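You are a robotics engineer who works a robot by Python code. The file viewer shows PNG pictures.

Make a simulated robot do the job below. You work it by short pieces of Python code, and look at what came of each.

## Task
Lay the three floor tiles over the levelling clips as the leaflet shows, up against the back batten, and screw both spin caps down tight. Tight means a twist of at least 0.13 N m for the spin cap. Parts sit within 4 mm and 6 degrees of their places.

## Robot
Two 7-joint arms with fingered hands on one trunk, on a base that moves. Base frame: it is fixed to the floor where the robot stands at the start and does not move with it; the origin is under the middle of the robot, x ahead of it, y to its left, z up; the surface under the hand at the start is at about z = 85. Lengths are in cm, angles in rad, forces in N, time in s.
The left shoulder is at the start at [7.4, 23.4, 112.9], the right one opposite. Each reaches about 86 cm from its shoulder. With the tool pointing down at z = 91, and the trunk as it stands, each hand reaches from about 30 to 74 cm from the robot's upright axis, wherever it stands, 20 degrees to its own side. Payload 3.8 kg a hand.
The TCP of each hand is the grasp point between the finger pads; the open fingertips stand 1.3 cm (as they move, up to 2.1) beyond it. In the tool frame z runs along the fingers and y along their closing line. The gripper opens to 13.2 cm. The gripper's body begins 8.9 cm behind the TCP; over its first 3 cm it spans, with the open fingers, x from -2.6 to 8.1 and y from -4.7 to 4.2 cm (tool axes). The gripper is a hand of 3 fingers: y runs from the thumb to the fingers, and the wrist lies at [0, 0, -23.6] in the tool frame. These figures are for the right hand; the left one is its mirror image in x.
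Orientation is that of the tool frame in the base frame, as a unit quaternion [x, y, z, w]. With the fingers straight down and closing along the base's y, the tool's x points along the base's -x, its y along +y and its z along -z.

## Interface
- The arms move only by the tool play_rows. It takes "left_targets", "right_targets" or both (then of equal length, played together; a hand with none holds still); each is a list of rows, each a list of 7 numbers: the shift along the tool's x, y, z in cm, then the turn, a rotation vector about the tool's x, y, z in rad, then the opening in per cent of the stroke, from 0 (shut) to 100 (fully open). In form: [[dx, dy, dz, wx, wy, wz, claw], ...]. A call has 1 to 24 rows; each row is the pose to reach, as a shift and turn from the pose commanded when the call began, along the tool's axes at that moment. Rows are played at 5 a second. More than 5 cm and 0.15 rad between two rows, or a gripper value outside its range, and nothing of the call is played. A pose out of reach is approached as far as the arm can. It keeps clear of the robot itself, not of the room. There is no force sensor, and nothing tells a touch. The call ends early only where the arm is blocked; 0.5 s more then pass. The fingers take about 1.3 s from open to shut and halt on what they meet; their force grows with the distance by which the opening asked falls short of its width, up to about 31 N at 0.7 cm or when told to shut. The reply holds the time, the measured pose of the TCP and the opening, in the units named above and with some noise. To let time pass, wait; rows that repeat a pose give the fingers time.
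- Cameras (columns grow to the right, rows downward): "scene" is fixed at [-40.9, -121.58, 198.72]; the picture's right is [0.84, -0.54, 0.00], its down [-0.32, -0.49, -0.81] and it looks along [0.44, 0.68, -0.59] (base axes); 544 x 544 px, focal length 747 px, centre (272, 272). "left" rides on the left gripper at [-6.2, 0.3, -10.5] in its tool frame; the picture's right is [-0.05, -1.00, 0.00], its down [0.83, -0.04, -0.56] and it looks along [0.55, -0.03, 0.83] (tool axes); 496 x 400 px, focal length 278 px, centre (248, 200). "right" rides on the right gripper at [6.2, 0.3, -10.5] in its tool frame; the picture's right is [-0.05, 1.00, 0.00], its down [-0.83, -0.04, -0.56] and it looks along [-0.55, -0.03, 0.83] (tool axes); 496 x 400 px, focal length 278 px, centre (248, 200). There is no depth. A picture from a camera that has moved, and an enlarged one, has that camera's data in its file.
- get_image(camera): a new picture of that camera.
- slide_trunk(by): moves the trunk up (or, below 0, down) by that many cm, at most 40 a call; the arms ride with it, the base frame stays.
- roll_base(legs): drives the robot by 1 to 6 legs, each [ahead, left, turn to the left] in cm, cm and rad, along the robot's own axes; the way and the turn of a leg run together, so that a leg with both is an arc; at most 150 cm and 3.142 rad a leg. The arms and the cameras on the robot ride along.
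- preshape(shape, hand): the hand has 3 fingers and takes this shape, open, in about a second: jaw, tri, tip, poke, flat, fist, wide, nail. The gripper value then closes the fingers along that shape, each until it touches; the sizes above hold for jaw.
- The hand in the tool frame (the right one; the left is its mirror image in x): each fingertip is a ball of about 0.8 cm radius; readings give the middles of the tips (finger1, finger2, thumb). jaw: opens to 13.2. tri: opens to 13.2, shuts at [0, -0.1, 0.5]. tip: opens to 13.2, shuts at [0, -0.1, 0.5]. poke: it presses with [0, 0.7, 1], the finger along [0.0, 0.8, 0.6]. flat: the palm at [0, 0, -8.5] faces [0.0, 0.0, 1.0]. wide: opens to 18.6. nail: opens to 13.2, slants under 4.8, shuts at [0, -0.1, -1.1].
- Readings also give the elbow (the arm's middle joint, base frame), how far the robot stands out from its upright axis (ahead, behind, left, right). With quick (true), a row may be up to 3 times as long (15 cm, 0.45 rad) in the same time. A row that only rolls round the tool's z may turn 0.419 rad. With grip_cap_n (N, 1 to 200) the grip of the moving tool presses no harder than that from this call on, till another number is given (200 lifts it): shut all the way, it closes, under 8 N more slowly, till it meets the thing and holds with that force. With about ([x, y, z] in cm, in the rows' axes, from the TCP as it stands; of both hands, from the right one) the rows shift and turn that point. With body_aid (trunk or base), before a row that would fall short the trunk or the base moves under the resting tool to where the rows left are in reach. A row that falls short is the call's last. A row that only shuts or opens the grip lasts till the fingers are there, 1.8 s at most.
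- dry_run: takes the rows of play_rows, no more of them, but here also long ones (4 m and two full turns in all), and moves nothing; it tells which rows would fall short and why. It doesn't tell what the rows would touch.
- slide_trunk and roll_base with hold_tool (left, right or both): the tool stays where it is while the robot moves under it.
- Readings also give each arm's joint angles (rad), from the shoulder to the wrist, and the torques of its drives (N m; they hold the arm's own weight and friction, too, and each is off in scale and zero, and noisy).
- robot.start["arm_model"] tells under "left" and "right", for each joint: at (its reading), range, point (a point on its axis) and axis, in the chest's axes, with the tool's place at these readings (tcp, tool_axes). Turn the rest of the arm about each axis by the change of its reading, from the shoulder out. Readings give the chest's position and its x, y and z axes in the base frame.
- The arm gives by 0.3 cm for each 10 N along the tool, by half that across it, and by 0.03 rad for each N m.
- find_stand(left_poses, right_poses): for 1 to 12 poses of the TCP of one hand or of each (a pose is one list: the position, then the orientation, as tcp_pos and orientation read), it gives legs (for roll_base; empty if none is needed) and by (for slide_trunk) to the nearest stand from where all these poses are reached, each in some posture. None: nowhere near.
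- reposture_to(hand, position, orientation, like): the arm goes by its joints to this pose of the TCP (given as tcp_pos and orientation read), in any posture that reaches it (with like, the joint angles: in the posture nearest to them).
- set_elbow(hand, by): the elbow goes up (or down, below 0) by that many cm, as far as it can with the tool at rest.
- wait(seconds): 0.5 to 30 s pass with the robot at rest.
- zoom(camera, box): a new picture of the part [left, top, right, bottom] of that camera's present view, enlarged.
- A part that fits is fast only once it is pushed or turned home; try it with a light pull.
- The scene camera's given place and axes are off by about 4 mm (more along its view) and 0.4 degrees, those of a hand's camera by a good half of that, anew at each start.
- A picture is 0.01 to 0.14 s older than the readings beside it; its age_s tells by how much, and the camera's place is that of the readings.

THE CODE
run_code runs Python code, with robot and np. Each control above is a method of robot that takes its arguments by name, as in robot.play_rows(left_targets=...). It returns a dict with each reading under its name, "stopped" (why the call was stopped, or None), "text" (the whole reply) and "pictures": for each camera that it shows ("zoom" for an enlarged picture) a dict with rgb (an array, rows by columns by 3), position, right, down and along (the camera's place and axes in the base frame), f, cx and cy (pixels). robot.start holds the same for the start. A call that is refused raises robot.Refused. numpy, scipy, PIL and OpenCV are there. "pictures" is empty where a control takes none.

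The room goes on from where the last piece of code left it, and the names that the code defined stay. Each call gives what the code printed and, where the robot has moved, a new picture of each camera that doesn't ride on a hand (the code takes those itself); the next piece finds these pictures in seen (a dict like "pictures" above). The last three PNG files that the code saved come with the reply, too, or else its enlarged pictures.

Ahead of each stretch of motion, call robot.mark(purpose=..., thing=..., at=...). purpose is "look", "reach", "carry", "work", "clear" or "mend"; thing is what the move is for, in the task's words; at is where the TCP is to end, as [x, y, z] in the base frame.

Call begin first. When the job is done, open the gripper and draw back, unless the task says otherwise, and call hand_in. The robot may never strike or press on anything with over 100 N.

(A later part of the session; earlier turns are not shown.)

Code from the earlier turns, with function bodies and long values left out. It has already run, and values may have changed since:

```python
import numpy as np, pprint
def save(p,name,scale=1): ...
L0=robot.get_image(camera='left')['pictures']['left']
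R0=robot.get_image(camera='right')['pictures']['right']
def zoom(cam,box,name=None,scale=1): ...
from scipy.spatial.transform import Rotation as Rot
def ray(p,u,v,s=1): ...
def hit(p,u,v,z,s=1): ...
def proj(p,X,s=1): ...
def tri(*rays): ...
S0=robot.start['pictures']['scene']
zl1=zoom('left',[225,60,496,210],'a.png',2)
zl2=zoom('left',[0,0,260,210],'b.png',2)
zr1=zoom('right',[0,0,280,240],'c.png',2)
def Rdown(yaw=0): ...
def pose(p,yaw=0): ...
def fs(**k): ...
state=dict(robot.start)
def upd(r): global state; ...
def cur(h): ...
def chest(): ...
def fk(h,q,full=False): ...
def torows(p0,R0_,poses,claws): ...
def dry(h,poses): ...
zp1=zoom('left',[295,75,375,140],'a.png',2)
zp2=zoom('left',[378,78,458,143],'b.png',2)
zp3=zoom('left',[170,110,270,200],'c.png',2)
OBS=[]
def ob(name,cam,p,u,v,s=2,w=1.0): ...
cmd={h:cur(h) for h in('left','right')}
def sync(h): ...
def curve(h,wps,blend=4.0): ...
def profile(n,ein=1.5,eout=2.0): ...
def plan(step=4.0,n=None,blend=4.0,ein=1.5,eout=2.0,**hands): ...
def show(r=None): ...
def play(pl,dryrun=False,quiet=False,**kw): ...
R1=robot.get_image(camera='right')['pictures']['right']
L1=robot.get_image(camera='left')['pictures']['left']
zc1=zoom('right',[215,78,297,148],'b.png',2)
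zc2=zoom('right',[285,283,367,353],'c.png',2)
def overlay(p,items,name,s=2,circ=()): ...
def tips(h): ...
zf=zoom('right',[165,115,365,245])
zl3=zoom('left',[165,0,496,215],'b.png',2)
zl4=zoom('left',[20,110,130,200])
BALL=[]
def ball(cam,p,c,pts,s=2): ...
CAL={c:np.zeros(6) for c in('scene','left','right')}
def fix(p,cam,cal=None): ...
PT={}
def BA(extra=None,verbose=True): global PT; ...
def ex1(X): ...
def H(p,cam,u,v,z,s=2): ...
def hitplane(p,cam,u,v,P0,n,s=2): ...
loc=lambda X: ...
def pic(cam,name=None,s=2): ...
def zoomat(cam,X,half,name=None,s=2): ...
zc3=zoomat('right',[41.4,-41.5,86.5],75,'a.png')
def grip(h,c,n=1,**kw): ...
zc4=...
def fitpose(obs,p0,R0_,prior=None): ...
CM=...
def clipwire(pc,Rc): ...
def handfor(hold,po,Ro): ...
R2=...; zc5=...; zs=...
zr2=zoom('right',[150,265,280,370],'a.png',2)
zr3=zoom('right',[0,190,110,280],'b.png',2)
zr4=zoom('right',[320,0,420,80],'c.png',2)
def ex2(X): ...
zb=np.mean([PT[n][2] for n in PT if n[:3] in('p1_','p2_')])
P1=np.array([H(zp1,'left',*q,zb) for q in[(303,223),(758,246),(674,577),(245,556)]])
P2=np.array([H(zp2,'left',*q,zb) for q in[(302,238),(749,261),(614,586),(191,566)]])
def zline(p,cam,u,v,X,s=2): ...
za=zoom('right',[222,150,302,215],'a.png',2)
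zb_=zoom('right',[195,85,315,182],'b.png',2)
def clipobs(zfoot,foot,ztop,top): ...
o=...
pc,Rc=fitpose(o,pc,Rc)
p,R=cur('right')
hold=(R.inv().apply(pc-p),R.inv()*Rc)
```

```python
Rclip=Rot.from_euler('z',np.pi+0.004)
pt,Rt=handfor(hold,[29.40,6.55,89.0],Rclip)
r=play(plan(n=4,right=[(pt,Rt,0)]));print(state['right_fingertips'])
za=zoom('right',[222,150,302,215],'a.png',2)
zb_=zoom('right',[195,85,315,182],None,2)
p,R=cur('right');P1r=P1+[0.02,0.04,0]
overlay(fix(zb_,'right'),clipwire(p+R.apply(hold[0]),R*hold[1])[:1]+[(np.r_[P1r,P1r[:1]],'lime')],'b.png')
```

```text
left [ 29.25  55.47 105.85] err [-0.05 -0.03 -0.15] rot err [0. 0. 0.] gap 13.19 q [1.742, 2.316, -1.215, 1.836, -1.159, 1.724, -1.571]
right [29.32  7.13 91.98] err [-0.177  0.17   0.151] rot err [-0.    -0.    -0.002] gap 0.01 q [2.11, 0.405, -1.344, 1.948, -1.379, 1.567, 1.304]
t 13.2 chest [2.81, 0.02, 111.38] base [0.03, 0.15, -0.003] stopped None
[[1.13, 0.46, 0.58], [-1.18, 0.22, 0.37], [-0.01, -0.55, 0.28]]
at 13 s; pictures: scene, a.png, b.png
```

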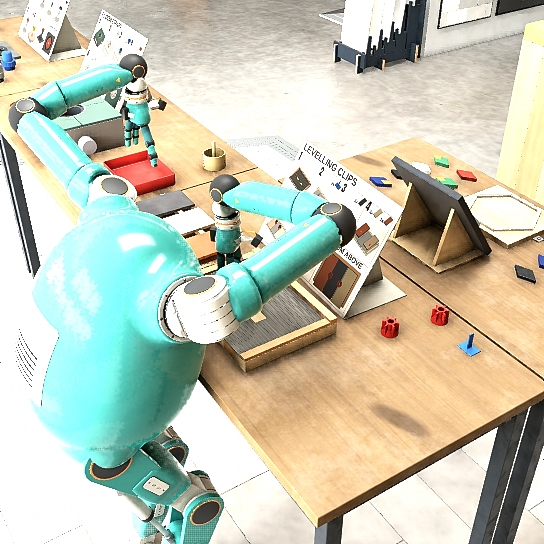

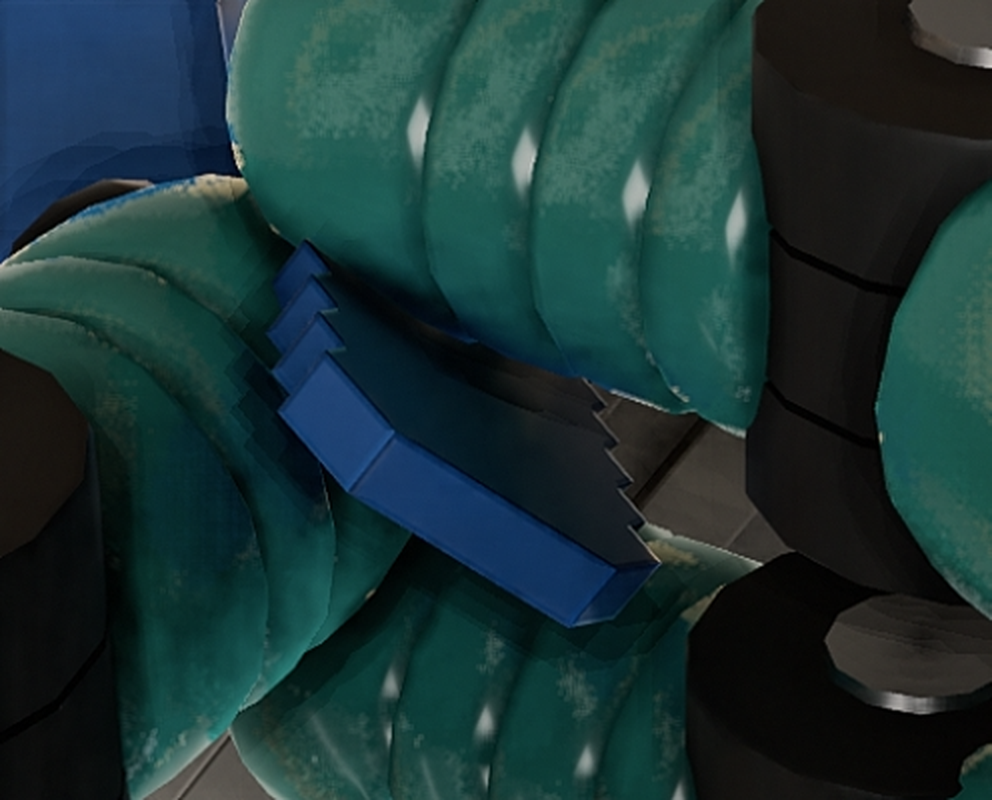

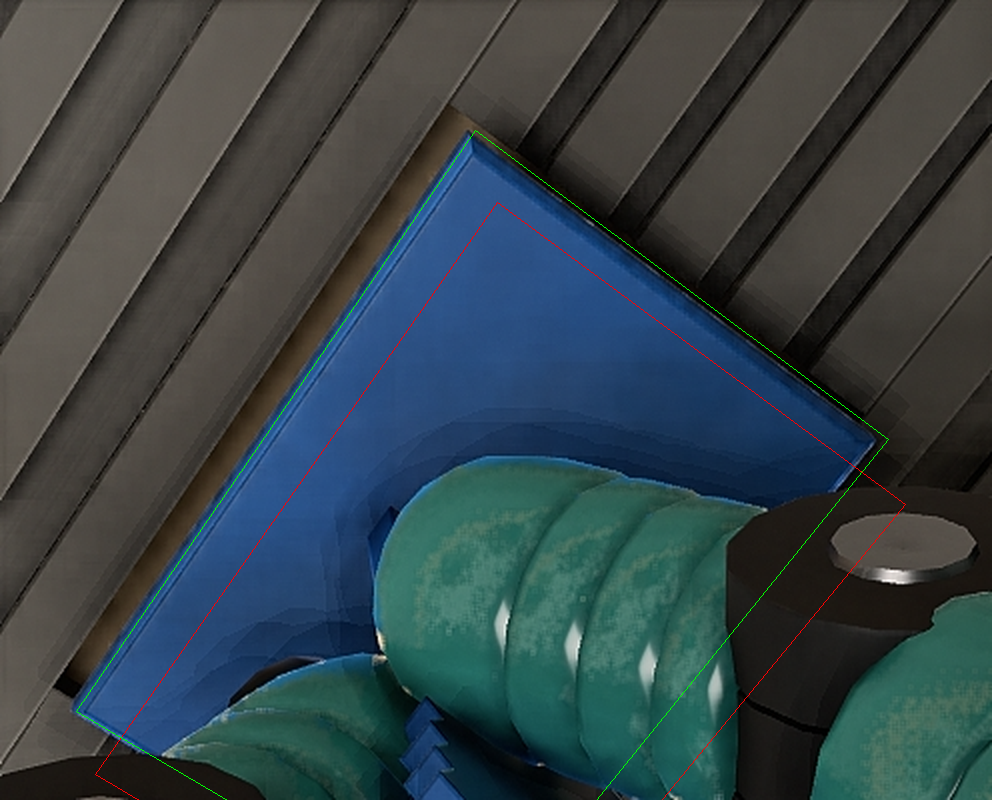

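```python
def camM(p):
    M=np.stack([p['right'],p['down'],p['along']],1);U,_,Vt=np.linalg.svd(M);return Rot.from_matrix(U@Vt)
TC={}
for h,P in(('left',L0),('right',R0)):
    p=np.array(robot.start[h+'_tcp_pos']);R=Rot.from_quat(robot.start[h+'_orientation'])
    TC[h]=(R.inv().apply(P['position']-p),R.inv()*camM(P));print(h,TC[h][0],TC[h][1].as_matrix().T)
def tcp_of(P,h):
    R=camM(P)*TC[h][1].inv();return np.array(P['position'])-R.apply(TC[h][0]),R
for nm,P in(('R1',R1),('zc1',zc1),('zc3',zc3),('zc4',zc4),('R2',R2),('zc5',zc5),('zr2',zr2),('za',za),('zb_',zb_)):
    p,R=tcp_of(P,'right');print(nm,p,R.as_quat(),P['age_s'])
print(cur('right')[0],cmd['right'][0])
zb2=zoom('right',[195,85,315,182],None,2);p,R=tcp_of(zb2,'right');print(p,R.as_quat())
overlay(fix(zb2,'right'),clipwire(p+R.apply(hold[0]),R*hold[1])[:1]+[(np.r_[P1r,P1r[:1]],'lime')],'b.png')
r=robot.get_image(camera='right');print(r.keys())
```

```text
left [ -6.22   0.42 -10.44] [[-0.053 -0.999 -0.002]
 [ 0.831 -0.042 -0.555]
 [ 0.554 -0.031  0.832]]
right [  6.189   0.452 -10.37 ] [[-0.054  0.999 -0.001]
 [-0.83  -0.045 -0.556]
 [-0.555 -0.029  0.831]]
R1 [ 41.235 -42.182  95.909] [ 0.058  0.998  0.002 -0.001] 0.046
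zc1 [ 41.235 -42.182  95.909] [ 0.058  0.998  0.002 -0.001] 0.046
zc3 [ 41.297 -41.448  88.396] [ 0.062  0.998  0.001 -0.001] 0.034
zc4 [ 41.289 -41.448  88.437] [ 0.062  0.998  0.001 -0.001] 0.039
R2 [29.392  6.845 94.145] [-0.919  0.393 -0.009 -0.026] 0.054
zc5 [29.392  6.845 94.145] [-0.919  0.393 -0.009 -0.026] 0.054
zr2 [29.392  6.845 94.145] [-0.919  0.393 -0.009 -0.026] 0.054
za [29.641  7.046 91.893] [-0.903  0.427 -0.017 -0.05 ] 0.041
zb_ [29.641  7.046 91.893] [-0.903  0.427 -0.017 -0.05 ] 0.041
[29.32  7.13 91.98] [29.497  6.96  91.829]
[29.641  7.046 91.893] [-0.903  0.427 -0.017 -0.05 ]
dict_keys(['stopped', 'text', 'taken', 'pictures'])
at 13 s; pictures: b.png
```

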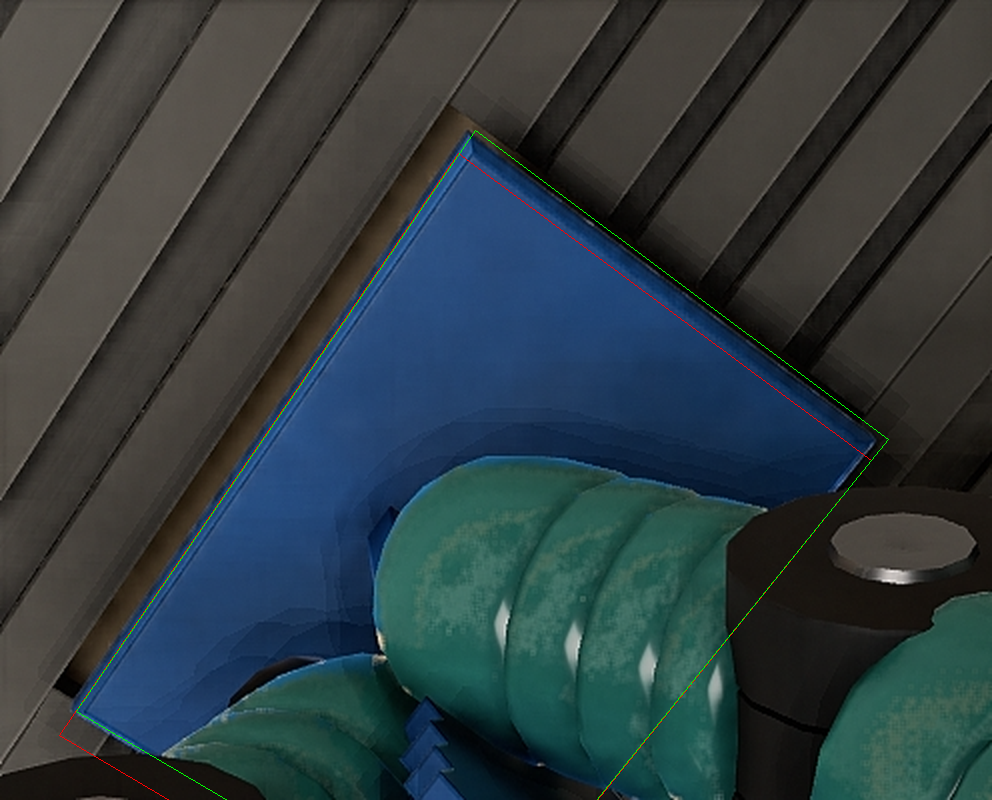

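```python
Lx=pic('left');print(L1['position'],Lx['position'],camM(L1).as_rotvec(),camM(Lx).as_rotvec(),cur('left')[0])
MOUNT={'left':np.array([-6.2,0.3,-10.5]),'right':np.array([6.2,0.3,-10.5])}
known={'left':[(32.66,17.8,113.68),(29.25,55.475,105.84)],'right':[(48.4,-15.065,111.355),(41.31,-42.13,95.8),(41.38,-41.42,88.38),(29.41,6.73,93.98),(29.32,7.13,91.98)]}
def repos(P,h,tcp=None):
    if h=='scene' or P.get('fixed'): return P
    p,R=tcp_of(P,h)
    if tcp is None:
        K=np.array(known[h]);tcp=K[np.argmin(np.linalg.norm(K-p,axis=1))]
    P['raw']=np.array(P['position']);P['position']=np.array(tcp)+R.apply(MOUNT[h]);P['fixed']=True;P['tcp']=np.array(tcp);P['R']=R
    return P
for o in OBS+BALL: repos(o['p'],o['cam'])
for P in (L0,L1,zp1,zp2,zp3,zl1,zl2,zl3,zl4): repos(P,'left')
for P in (R0,R1,R2,zr1,zr2,zr3,zr4,zc1,zc2,zc3,zc4,zc5,zf,za,zb_,zb2): repos(P,'right');print(P['raw']-P['position'],end=' ')
def pic(cam,name=None,s=2):
    p=robot.get_image(camera=cam)['pictures'][cam]
    if cam!='scene': repos(p,cam,cur(cam)[0])
    if name: save(p,name,s)
    return p
def zoom(cam,box,name=None,scale=1):
    z=robot.zoom(camera=cam,box=box)['pictures']['zoom']
    if cam!='scene': repos(z,cam,cur(cam)[0])
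    if name: save(z,name,scale)
    return z
ob('p1_br','right',zb2,450,102);ob('p1_bl','right',zb2,54,687)
print();BA(ex2)
```

```text
[ 35.47  56.03 116.38] [ 35.45  56.02 116.41] [ 1.929 -1.832 -0.554] [ 1.931 -1.832 -0.555] [ 29.25  55.47 105.85]
[ 0.011  0.147 -0.125] [-0.047  0.098 -0.02 ] [-0.136  0.01   0.041] [ 0.011  0.147 -0.125] [-0.136  0.01   0.041] [-0.136  0.01   0.041] [-0.136  0.01   0.041] [-0.047  0.098 -0.02 ] [-0.047  0.098 -0.02 ] [-0.054  0.122 -0.114] [-0.062  0.123 -0.073] [-0.136  0.01   0.041] [-0.047  0.098 -0.02 ] [ 0.195 -0.185 -0.205] [ 0.195 -0.185 -0.205] [ 0.195 -0.185 -0.205] 
rms 0.7408768529186305 max 6.391397055479741 ball r 0.7798933310375563
scene [-0.188 -0.316  0.177] [ 0.41  -0.157 -0.14 ]
left [0.255 0.175 0.218] [ 0.053 -0.285 -0.146]
right [-0.072 -0.053 -0.235] [-0.106 -0.067  0.154]
p1_bl [31.114  8.827 88.561]
p1_br [31.137  4.269 88.563]
p2_br [31.181 -6.028 88.554]
p2_fl [27.861 -1.482 88.559]
batL_fo [18.956 18.669 89.106]
batL_fi [18.984 16.736 89.112]
red_fr [16.993 25.012 87.776]
railF_fr [23.256 23.332 86.979]
railF_br [24.613 23.328 86.986]
A_mm [ 39.295 -43.545  85.274]
A_mp [ 39.864 -39.157  85.244]
A_pp [ 43.051 -39.568  85.295]
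A_pm [ 42.489 -43.928  85.27 ]
A_top [ 41.134 -41.535  89.672]
B_mm [ 64.654 -38.976  85.267]
B_mp [ 64.615 -34.591  85.275]
B_pp [ 67.918 -34.557  85.293]
B_pm [ 67.945 -38.936  85.286]
B_top [ 66.23  -36.764  89.662]
cap1 [ 54.641 -22.579  88.609]
cap2 [ 67.579 -25.485  88.612]
batB_or [ 44.05  -15.958  89.633]
batB_ir [ 42.096 -15.985  89.636]
batR_fo [ 19.138 -16.028  89.113]
batR_fi [ 19.046 -14.144  89.112]
railB_br [37.562 23.339 86.997]
railB_fr [36.222 23.377 86.99 ]
leaf_base [ 67.437 -13.833  85.296]
beige_fr [16.935 37.884 87.771]
at 13 s; pictures: none, as the robot has not moved
```

```python
def resid():
    out={}
    for o in OBS:
        if o['name'] in PT:
            p=fix(o['p'],o['cam']);X=PT[o['name']];D=np.linalg.norm(X-p['position'])
            e=(proj(p,X)-[o['u'],o['v']])/p['f']*D
            key=(o['cam'],tuple(np.round(o['p'].get('tcp',[0]),1)))
            out.setdefault(key,[]).append(e)
    for k,v in out.items(): v=np.array(v);print(k[0],np.array(k[1]),len(v),'mean',v.mean(0),'sd',v.std(0))
resid()
for o in OBS+BALL:
    if o['cam']!='scene': o['p']['alt']=o['p']['position'];o['p']['position']=o['p']['raw']
BA(ex2,verbose=False);print(CAL);resid()
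for o in OBS+BALL:
    if o['cam']!='scene': o['p']['position']=o['p']['alt']
print('FK now',fk('right',state['right_joint angles'])[0],fk('left',state['left_joint angles'])[0],state['chest axes'])
print(H(zb2,'right',450,102,88.6),H(zb2,'right',54,687,88.6))
```

```text
left [ 32.7  17.8 113.7] 14 mean [-0.008 -0.001] sd [0.018 0.017]
right [ 41.3 -42.1  95.8] 10 mean [-0.006  0.004] sd [0.014 0.014]
scene [0] 23 mean [0.002 0.008] sd [0.022 0.029]
right [ 48.4 -15.1 111.4] 10 mean [ 0.007 -0.023] sd [0.053 0.047]
left [ 29.2  55.5 105.8] 2 mean [0.027 0.084] sd [0.014 0.08 ]
right [ 41.4 -41.4  88.4] 4 mean [ 0.013 -0.01 ] sd [0.008 0.014]
right [29.4  6.7 94. ] 10 mean [-0.     0.013] sd [0.009 0.029]
right [29.3  7.1 92. ] 2 mean [-0.001 -0.204] sd [0.002 0.005]
{'scene': array([ 0.06 , -0.383,  0.008,  0.007, -0.005, -0.001]), 'left': array([ 0.547,  0.152,  0.145, -0.004, -0.009, -0.004]), 'right': array([-0.122,  0.065, -0.278,  0.002, -0.002,  0.002])}
left [ 32.7  17.8 113.7] 14 mean [-0.015  0.009] sd [0.035 0.029]
right [ 41.3 -42.1  95.8] 10 mean [0.001 0.002] sd [0.01  0.013]
scene [0] 23 mean [-0.     0.007] sd [0.021 0.029]
right [ 48.4 -15.1 111.4] 10 mean [-0.011  0.003] sd [0.053 0.037]
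left [ 29.2  55.5 105.8] 2 mean [0.047 0.11 ] sd [0.037 0.09 ]
right [ 41.4 -41.4  88.4] 4 mean [ 0.003 -0.007] sd [0.005 0.011]
right [29.4  6.7 94. ] 10 mean [-0.006 -0.017] sd [0.013 0.023]
right [29.3  7.1 92. ] 2 mean [0.153 0.119] sd [0.003 0.006]
FK now [29.312  7.053 91.846] [ 29.076  55.574 105.827] [[0.9266, 0.0, -0.376], [0.0, 1.0, 0.0001], [0.376, -0.0001, 0.9266]]
[31.054  4.482 88.6  ] [31.032  9.081 88.6  ]
at 13 s; pictures: none, as the robot has not moved
```

```python
def settle(t=0.5):
    r=upd(robot.wait(seconds=t));show();return r
r=settle()
zb3=zoom('right',[195,85,315,182],None,2);p,R=cur('right');print('raw-nominal in tool',R.inv().apply(zb3['raw']-zb3['position']),zb3['age_s'],(zb3['R']*R.inv()).as_rotvec())
overlay(fix(zb3,'right'),[(np.r_[P1r,P1r[:1]],'lime')],'b.png')
```

```text
left [ 29.25  55.48 105.85] err [-0.05 -0.02 -0.15] rot err [0. 0. 0.] gap 13.19 q [1.742, 2.316, -1.215, 1.836, -1.159, 1.724, -1.571]
right [29.31  7.17 91.96] err [-0.187  0.21   0.131] rot err [ 0.002 -0.001 -0.002] gap 0.01 q [2.108, 0.403, -1.344, 1.948, -1.381, 1.567, 1.304]
t 13.7 chest [2.81, 0.03, 111.37] base [0.03, 0.15, -0.003] stopped None
raw-nominal in tool [ 0.255 -0.044  0.219] 0.053 [ 0.    -0.001  0.003]
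at 14 s; pictures: scene, b.png
```

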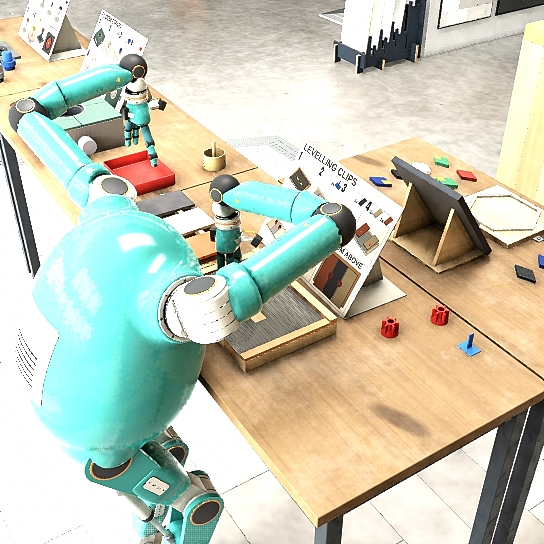

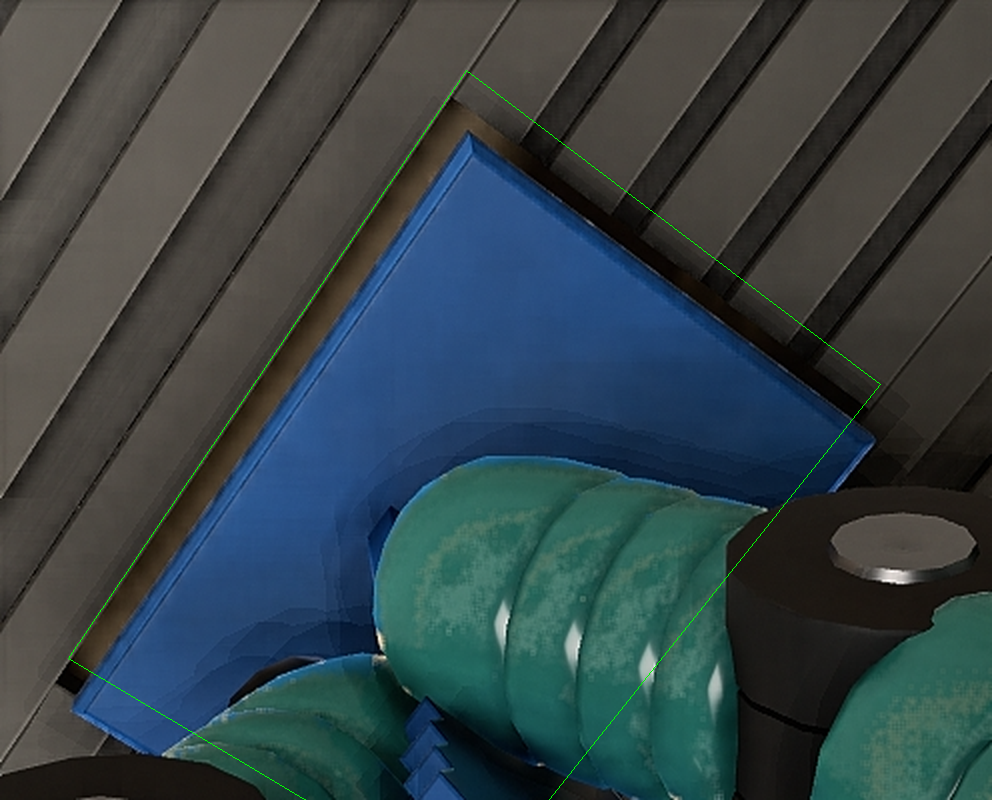

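```python
def pocketfit(P,bl,br,Lp=4.555,Wp=3.34,cam='right'):
    z=88.6
    for i in range(4):
        a=H(P,cam,*bl,z);b=H(P,cam,*br,z);cz=fix(P,cam)['position'][2]
        z=cz-(cz-z)*Lp/np.linalg.norm(a-b)
    e=(a-b)/np.linalg.norm(a-b);n=np.array([e[1],-e[0],0])
    return (a+b)/2-n*Wp/2,np.arctan2(n[1],n[0])
za3=zoom('right',[222,150,302,215],None,2)
foot=dict(mm=(73,710),mp=(468,129),pp=(876,439),b_mp=(394,505),b_mm=(368,535));top=dict(t_mm=(349,490),t_mp=(393,431),t_pm=(569,628),t_pp=(617,570),c_mm=(279,412),c_mp=(326,352),c_pp=(660,563))
pc,Rc=fitpose(clipobs(zb3,foot,za3,top),np.array([29.4,6.5,89]),Rclip);print(pc,Rc.as_euler('zyx',degrees=True))
pk,yk=pocketfit(zb3,(54,683),(452,98));print(pk,np.degrees(yk),pk-pc)
print(pocketfit(zb2,(54,687),(450,102)),pocketfit(zc5,(218,459),(480,133)))
z=zoom('right',[235,88,275,120],'a.png',2);z=zoom('right',[193,152,233,184],'b.png',2)
```

```text
fit rms 0.00931350260087879
[29.337  6.743 89.08 ] [-179.937    0.007    0.081]
[29.394  6.76  88.721] 0.14208005367269713 [ 0.058  0.017 -0.359]
(array([29.395,  6.74 , 88.738]), np.float64(0.004779574249062801)) (array([29.498,  6.594, 88.464]), np.float64(0.0012536909109408247))
at 14 s; pictures: a.png, b.png
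```

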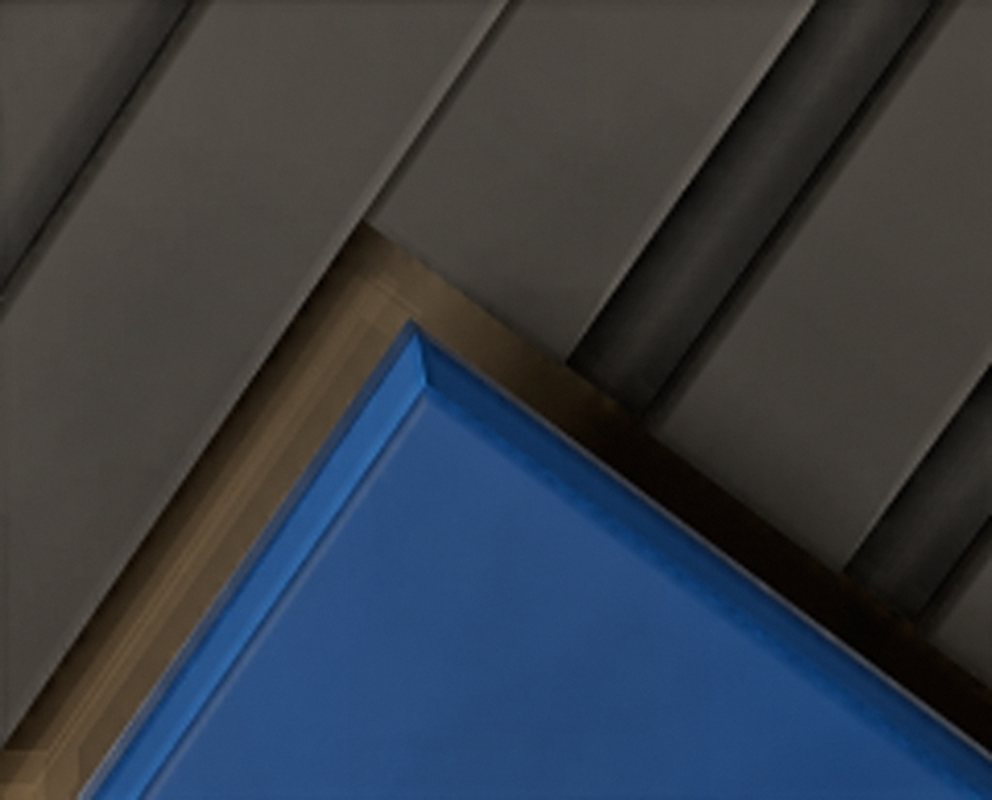

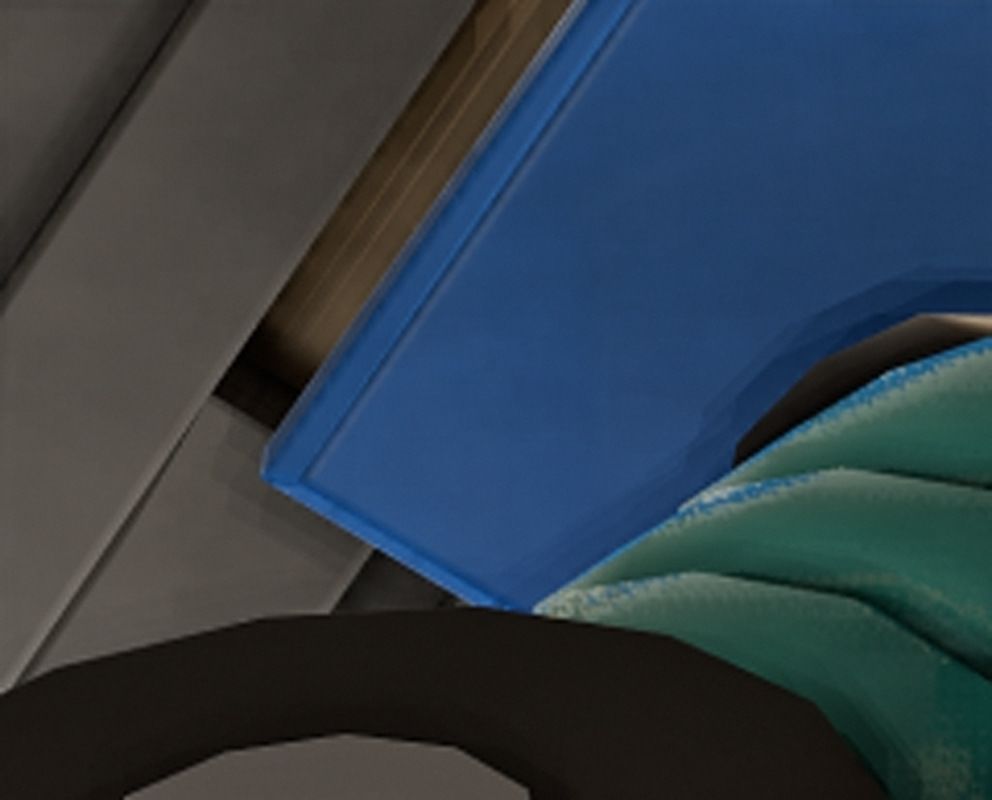

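```python
def nudge(h,d,n=2,rot=None,c=None,**kw):
    R=cmd[h][1] if rot is None else Rot.from_rotvec(rot)*cmd[h][1]
    return play(plan(n=n,**{h:[(cmd[h][0]+np.array(d),R,c)]}),**kw)
r=nudge('right',[0.05,0.0,-0.62],n=3);print(state['right_fingertips'],state['right_joint torques'])
zb4=zoom('right',[195,85,315,182],'a.png',2);za4=zoom('right',[222,150,302,215],'b.png',2)
```

```text
left [ 29.23  55.49 105.85] err [-0.07 -0.01 -0.15] rot err [0. 0. 0.] gap 13.19 q [1.742, 2.316, -1.215, 1.836, -1.159, 1.724, -1.571]
right [29.52  7.01 91.26] err [-0.027  0.05   0.051] rot err [-0.    -0.    -0.002] gap 0.01 q [2.098, 0.403, -1.354, 1.944, -1.395, 1.56, 1.299]
t 14.4 chest [2.79, 0.04, 111.38] base [0.03, 0.15, -0.003] stopped None
[[1.13, 0.46, 0.58], [-1.18, 0.22, 0.37], [-0.01, -0.55, 0.28]] [11.53, 4.71, 4.68, -1.13, -0.36, 0.09, 0.18]
at 14 s; pictures: scene, a.png, b.png
```

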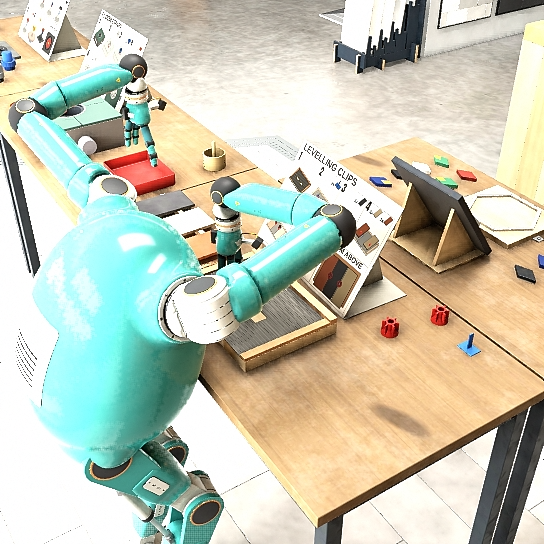

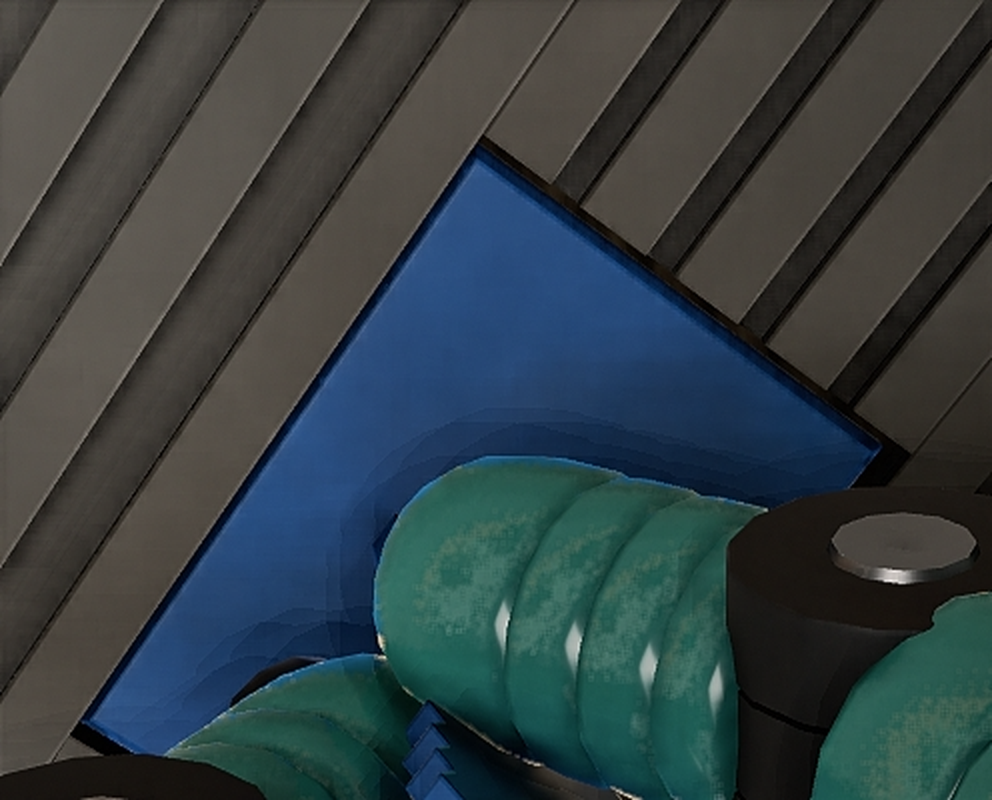

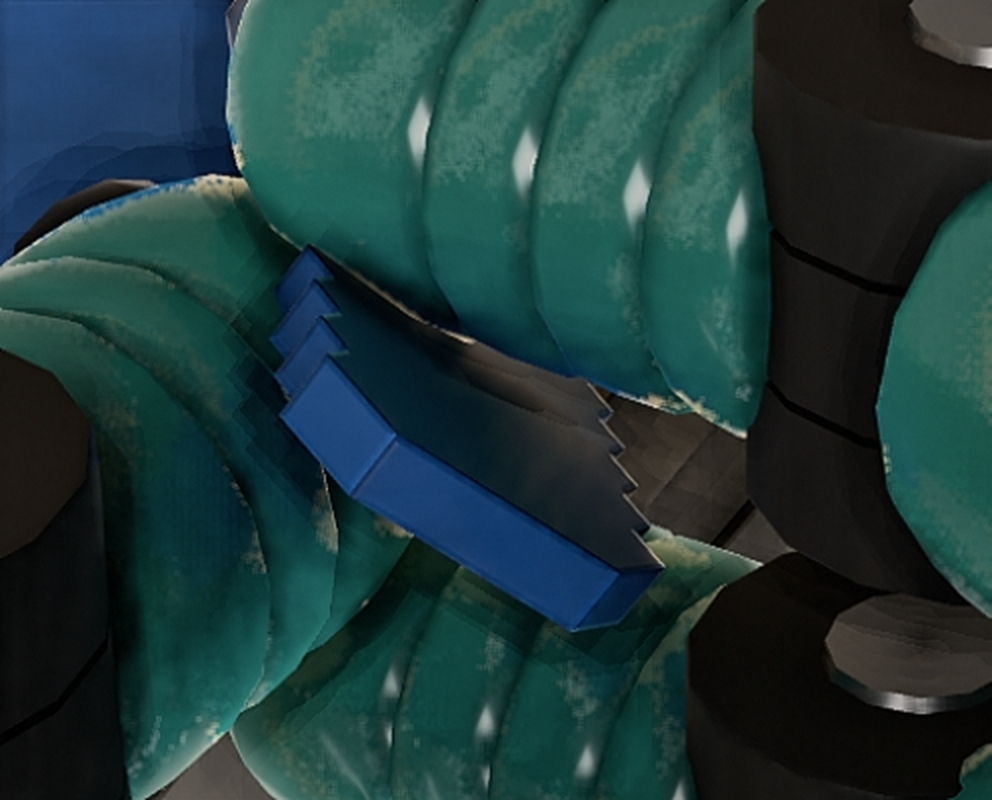

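```python
print('leaflet top right',hitplane(S0,'scene',403.7,209,[0,-14,0],[0,1,0],1),'bottom right',H(S0,'scene',344,319,85.1,1),'bottom left',H(S0,'scene',256.5,238,85.1,1))
Rpinch=cmd['right'][1];TCP_pk1=cmd['right'][0].copy()
r=nudge('right',[-0.03,0,-0.1],n=1,quiet=True)
robot.mark(purpose='clear',thing='levelling clip',at=[29.5,7,97])
r=grip('right',25)
zb5=zoom('right',[175,85,325,205],'a.png',2)
```

```text
leaflet top right [ 62.772 -14.    111.91 ] bottom right [ 48.648 -12.716  85.1  ] bottom left [49.602 29.157 85.1  ]
left [ 29.25  55.48 105.85] err [-0.05 -0.02 -0.15] rot err [0. 0. 0.] gap 13.19 q [1.742, 2.316, -1.215, 1.836, -1.159, 1.724, -1.571]
right [29.67  6.93 90.93] err [ 0.153 -0.03  -0.179] rot err [-0.    -0.    -0.002] gap 3.3 q [2.094, 0.403, -1.358, 1.946, -1.4, 1.559, 1.299]
t 16.2 chest [2.81, 0.03, 111.37] base [0.03, 0.15, -0.003] stopped None
[[1.2, 2.5, 0.53], [-1.19, 2.4, 0.49], [-0.04, -2.55, 0.37]]
at 16 s; pictures: scene, a.png
```

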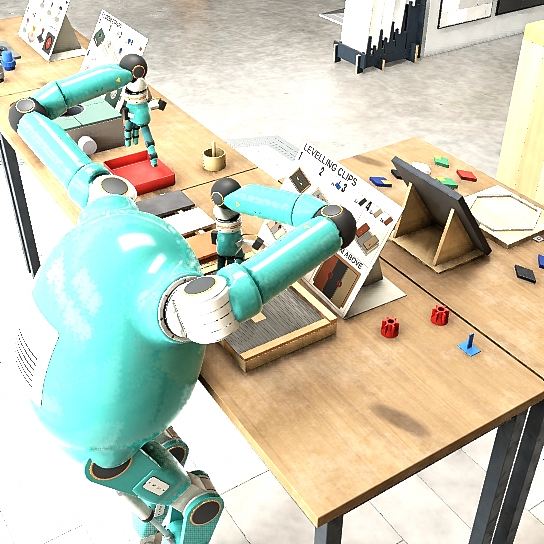

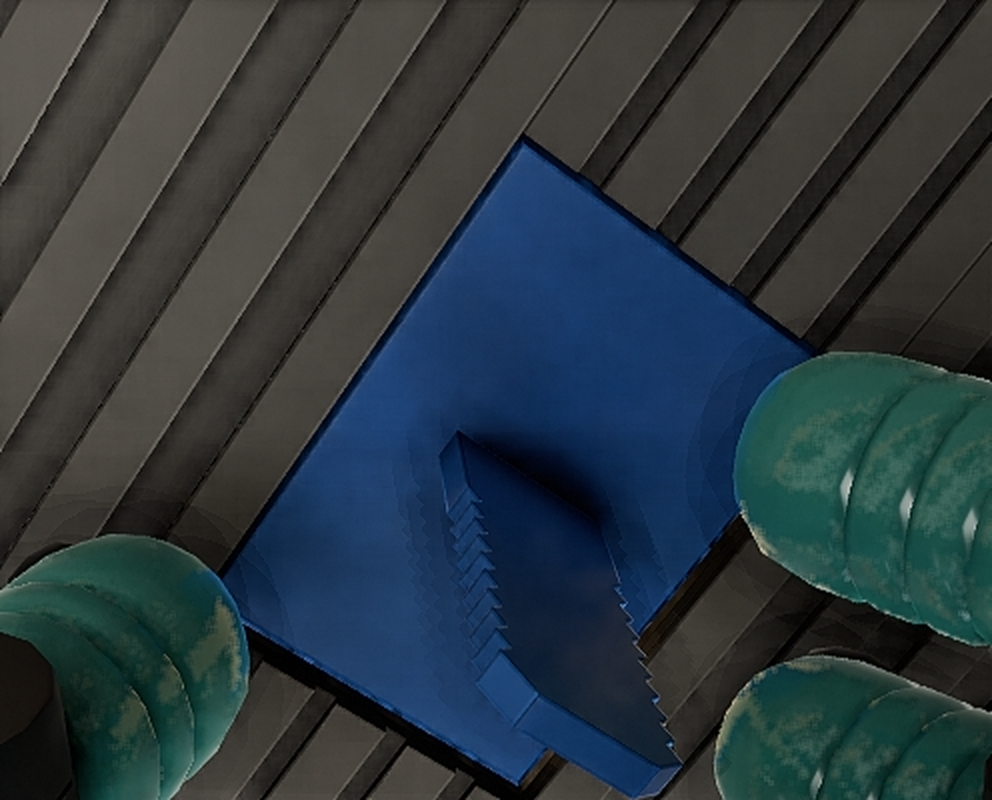

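```python
c0=cmd['right'];RB=Rot.from_euler('z',0.006)*Rpinch
cB=np.array([66.35,-36.75,85.1]);pB=cB+[0,0,3.0]-RB.apply([0.56,-0.045,0.43]);print(pB)
pl=plan(step=4.2,right=[(c0[0]+[0,0,7.5],c0[1],25),((41,-23,99),RB,25),(pB+[-1,0.5,9],RB,25),(pB+[0,0,3.5],RB,25)])
r=play(pl,dryrun=True)
if r['text'].startswith('every'):
    robot.mark(purpose='reach',thing='levelling clip',at=[float(x) for x in pB])
    r=play(pl)
    R3=pic('right','r.png');zc6=zoomat('right',cB+[0,0,2],65,'a.png');print(zc6['raw']-zc6['position'])
    zs3=zoom('scene',[215,255,305,345],'b.png',1.6)
```

```text
[ 65.963 -36.304  88.491]
19 rows; every row is in reach
right fingertips at the last pose, as now bent (base frame): [[64.7, -38.9, 91.7], [63.3, -37.0, 91.5], [67.9, -34.7, 91.3]]
left [ 29.24  55.49 105.85] err [-0.06 -0.01 -0.15] rot err [0. 0. 0.] gap 13.19 q [1.733, 2.307, -1.236, 1.841, -1.164, 1.707, -1.567]
right [ 65.86 -36.    91.86] err [-0.103  0.304 -0.131] rot err [ 0.    -0.    -0.001] gap 3.32 q [1.806, 0.923, -1.251, 0.747, -1.648, 1.644, -0.478]
t 20.5 chest [2.69, -0.09, 112.03] base [0.03, 0.15, -0.003] stopped None
[-0.001 -0.146  0.001]
at 20 s; pictures: scene, r.png, a.png, b.png
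```

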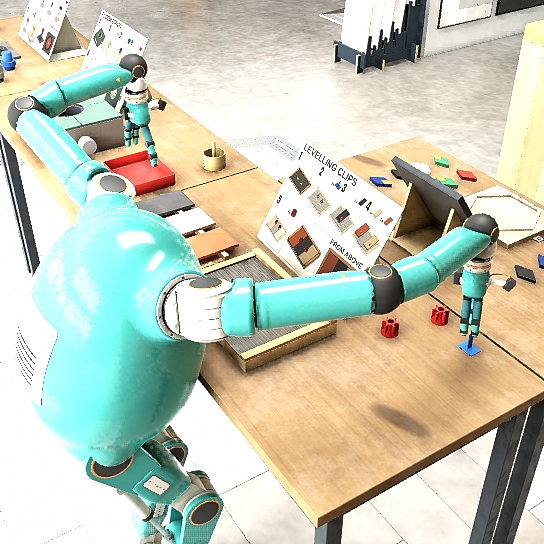

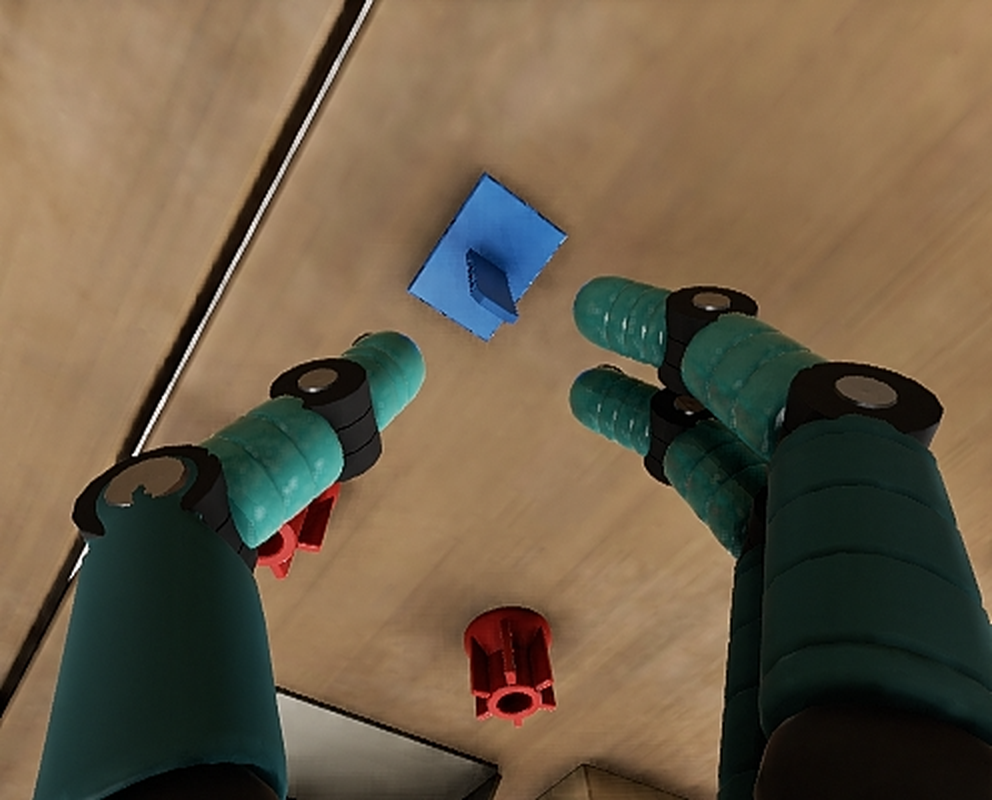

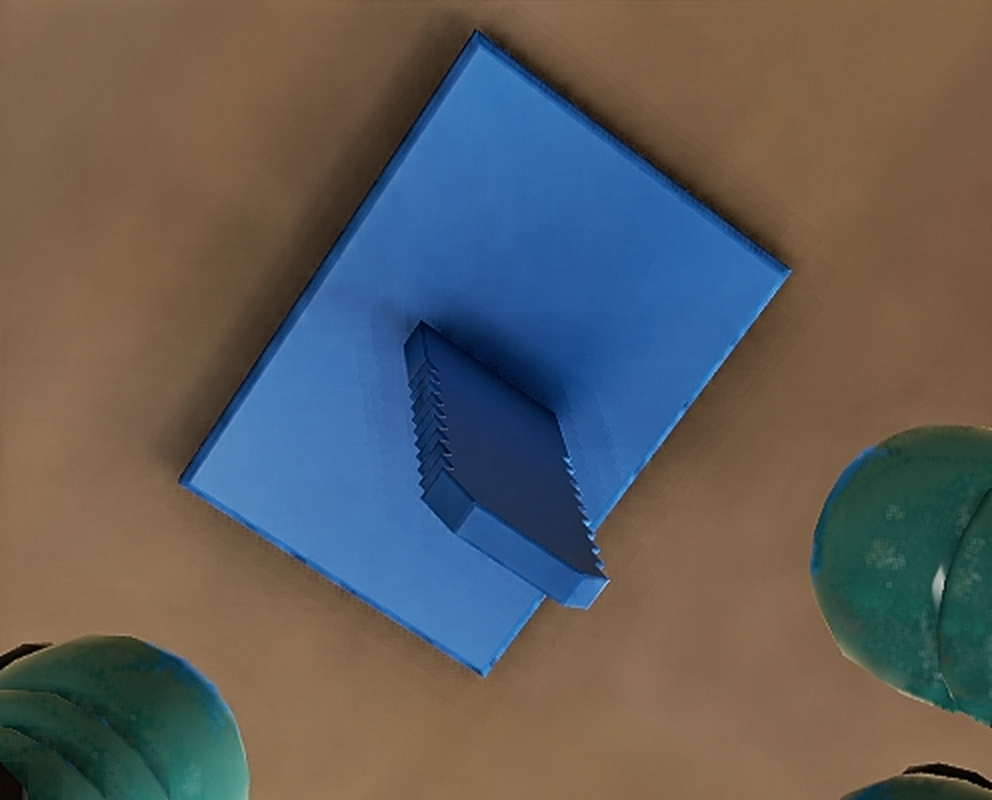

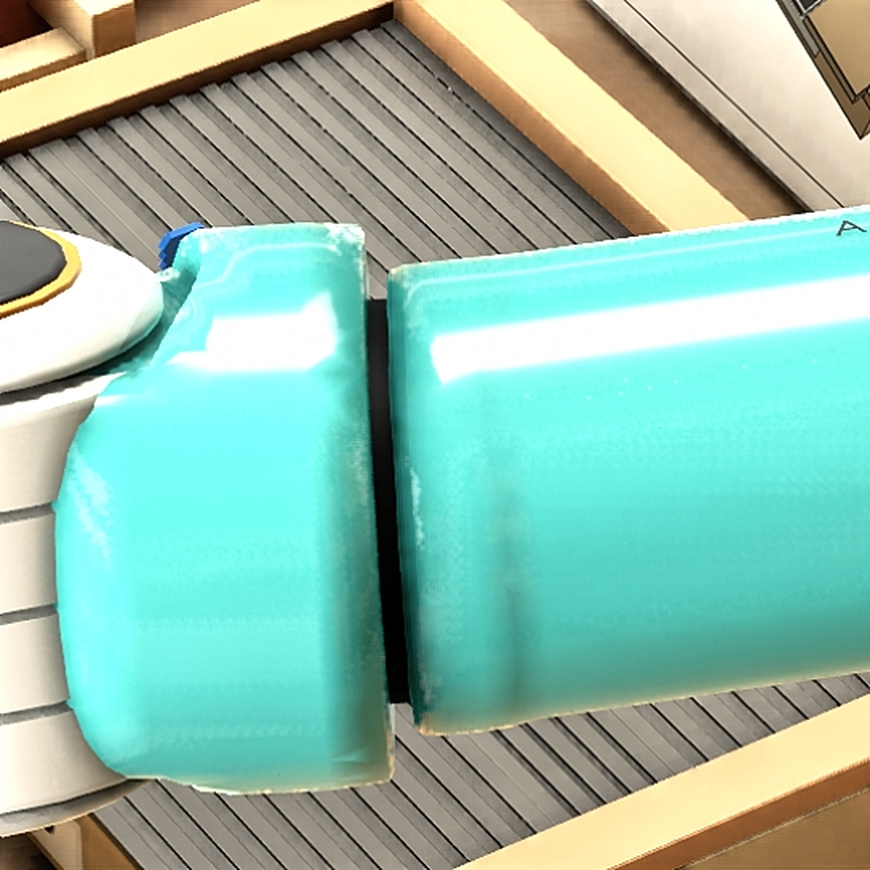

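```python
hold1=(zb3['R'].inv().apply(pc-zb3['tcp']),zb3['R'].inv()*Rc)
mid=np.array([0.56,-0.045,0.43]);print('pinch point in clip 1',hold1[1].inv().apply(mid-hold1[0]))
o=clipobs(zc6,dict(mm=(178,482),mp=(476,28),pp=(793,271),pm=(484,679),b_mp=(422,320),b_mm=(403,345)),zc6,dict(t_mm=(453,533),t_mp=(475,504),t_pm=(563,606),t_pp=(585,576),c_mm=(422,499),c_mp=(444,470),c_pp=(610,581),c_pm=(588,610)))
pB_,RB_=fitpose(o,cB,Rclip);print(pB_,RB_.as_euler('zyx',degrees=True))
off=hold1[1].inv().apply(mid-hold1[0])
want=pB_+RB_.apply([-0.1,off[1],3.1]);now=zc6['tcp']+zc6['R'].apply(mid);d=want-now;print(d)
zcap=zoom('right',[215,295,295,372],'b.png',2)
r=nudge('right',d,n=4)
zc7=zoom('right',[175,85,325,205],'a.png',2)
```

```text
pinch point in clip 1 [-0.358  0.017  2.489]
fit rms 0.008111448182808083
[ 66.213 -36.494  85.357] [-179.629    0.313    0.216]
[ 0.083 -0.076 -3.013]
left [ 29.25  55.48 105.84] err [-0.05 -0.02 -0.16] rot err [0. 0. 0.] gap 13.19 q [1.733, 2.307, -1.236, 1.841, -1.164, 1.707, -1.567]
right [ 65.93 -36.2   88.9 ] err [-0.117  0.181 -0.078] rot err [ 0.    -0.    -0.001] gap 3.32 q [1.761, 0.908, -1.255, 0.738, -1.653, 1.593, -0.476]
t 21.5 chest [2.69, -0.09, 112.03] base [0.03, 0.15, -0.003] stopped None
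at 22 s; pictures: scene, b.png, a.png
```

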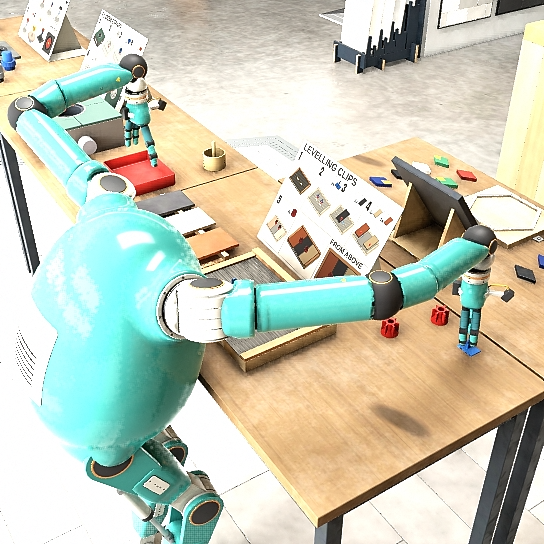

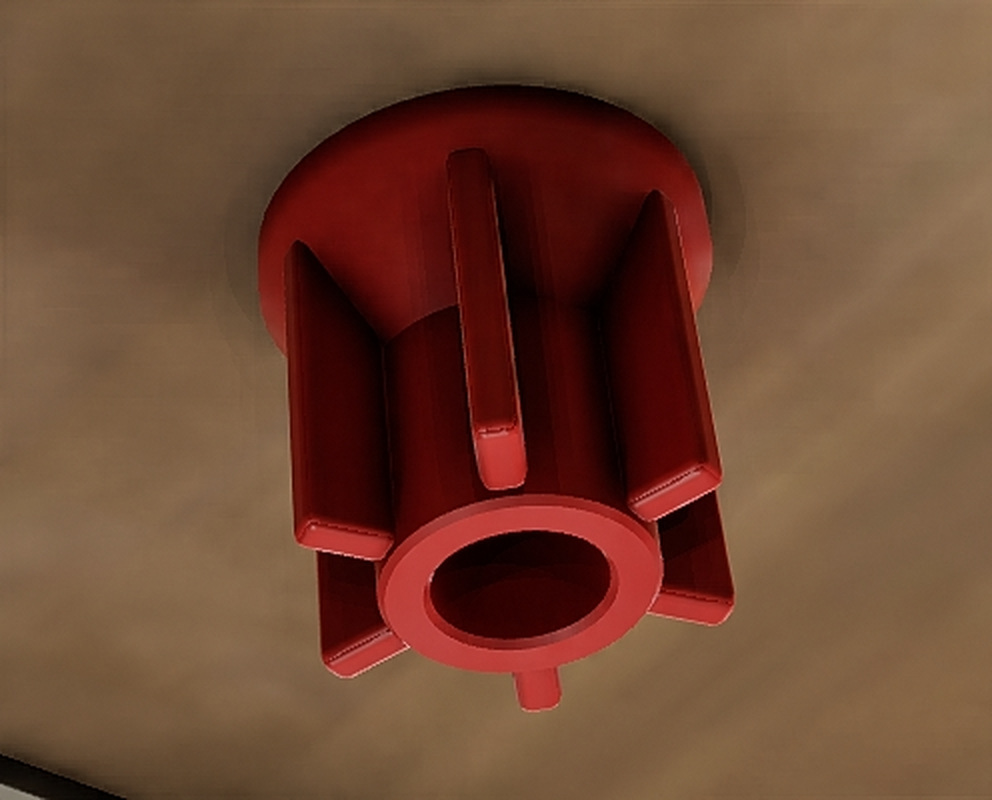

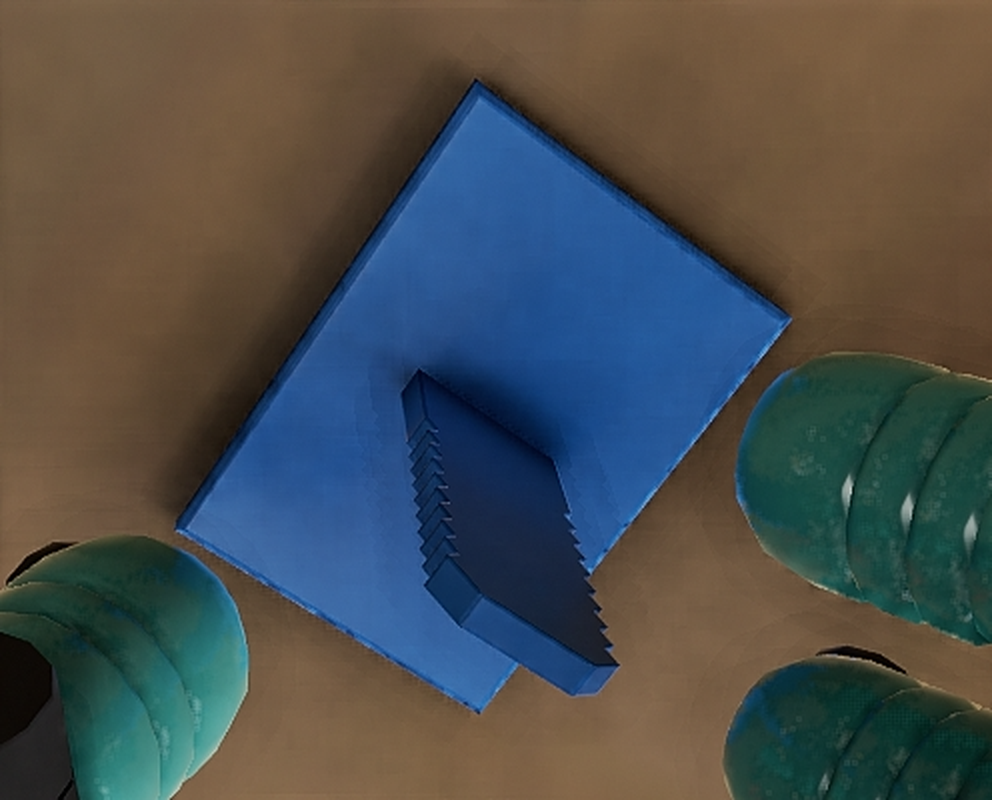

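```python
o=clipobs(zc7,dict(mm=(175,528),mp=(475,77),pp=(793,320),pm=(480,714),b_mp=(420,368),b_mm=(401,392)),zc7,dict(t_mm=(459,627),t_mp=(483,595),t_pm=(574,697),t_pp=(597,665),c_mm=(425,586),c_mp=(448,555),c_pp=(620,665),c_pm=(597,696)))
pB_,RB_=fitpose(o,cB,Rclip);print(pB_,RB_.as_euler('zyx',degrees=True))
e=RB_.inv().apply(zc7['tcp']+zc7['R'].apply(mid)-pB_);print('pinch point in clip',e)
if abs(e[1])<0.15 and abs(e[0])<0.35:
    r=grip('right',0,grip_cap_n=10)
    zb_=zoom('right',[195,75,315,172],'a.png',2);za=zoom('right',[212,140,292,205],'b.png',2)
```

```text
fit rms 0.0112525677501449
[ 66.147 -36.602  85.265] [-179.635    0.271    0.338]
pinch point in clip [-0.155  0.026  3.246]
left [ 29.25  55.48 105.84] err [-0.05 -0.02 -0.16] rot err [0. 0. 0.] gap 13.19 q [1.733, 2.307, -1.236, 1.841, -1.164, 1.707, -1.567]
right [ 65.93 -36.21  88.92] err [-0.117  0.171 -0.058] rot err [ 0.    -0.    -0.001] gap 0.0 q [1.761, 0.909, -1.255, 0.74, -1.653, 1.593, -0.476]
t 23.2 chest [2.69, -0.09, 112.03] base [0.03, 0.15, -0.003] stopped None
[[1.2, 0.43, 0.52], [-1.19, 0.54, 0.46], [-0.02, -0.64, 0.33]]
at 23 s; pictures: scene, a.png, b.png
```

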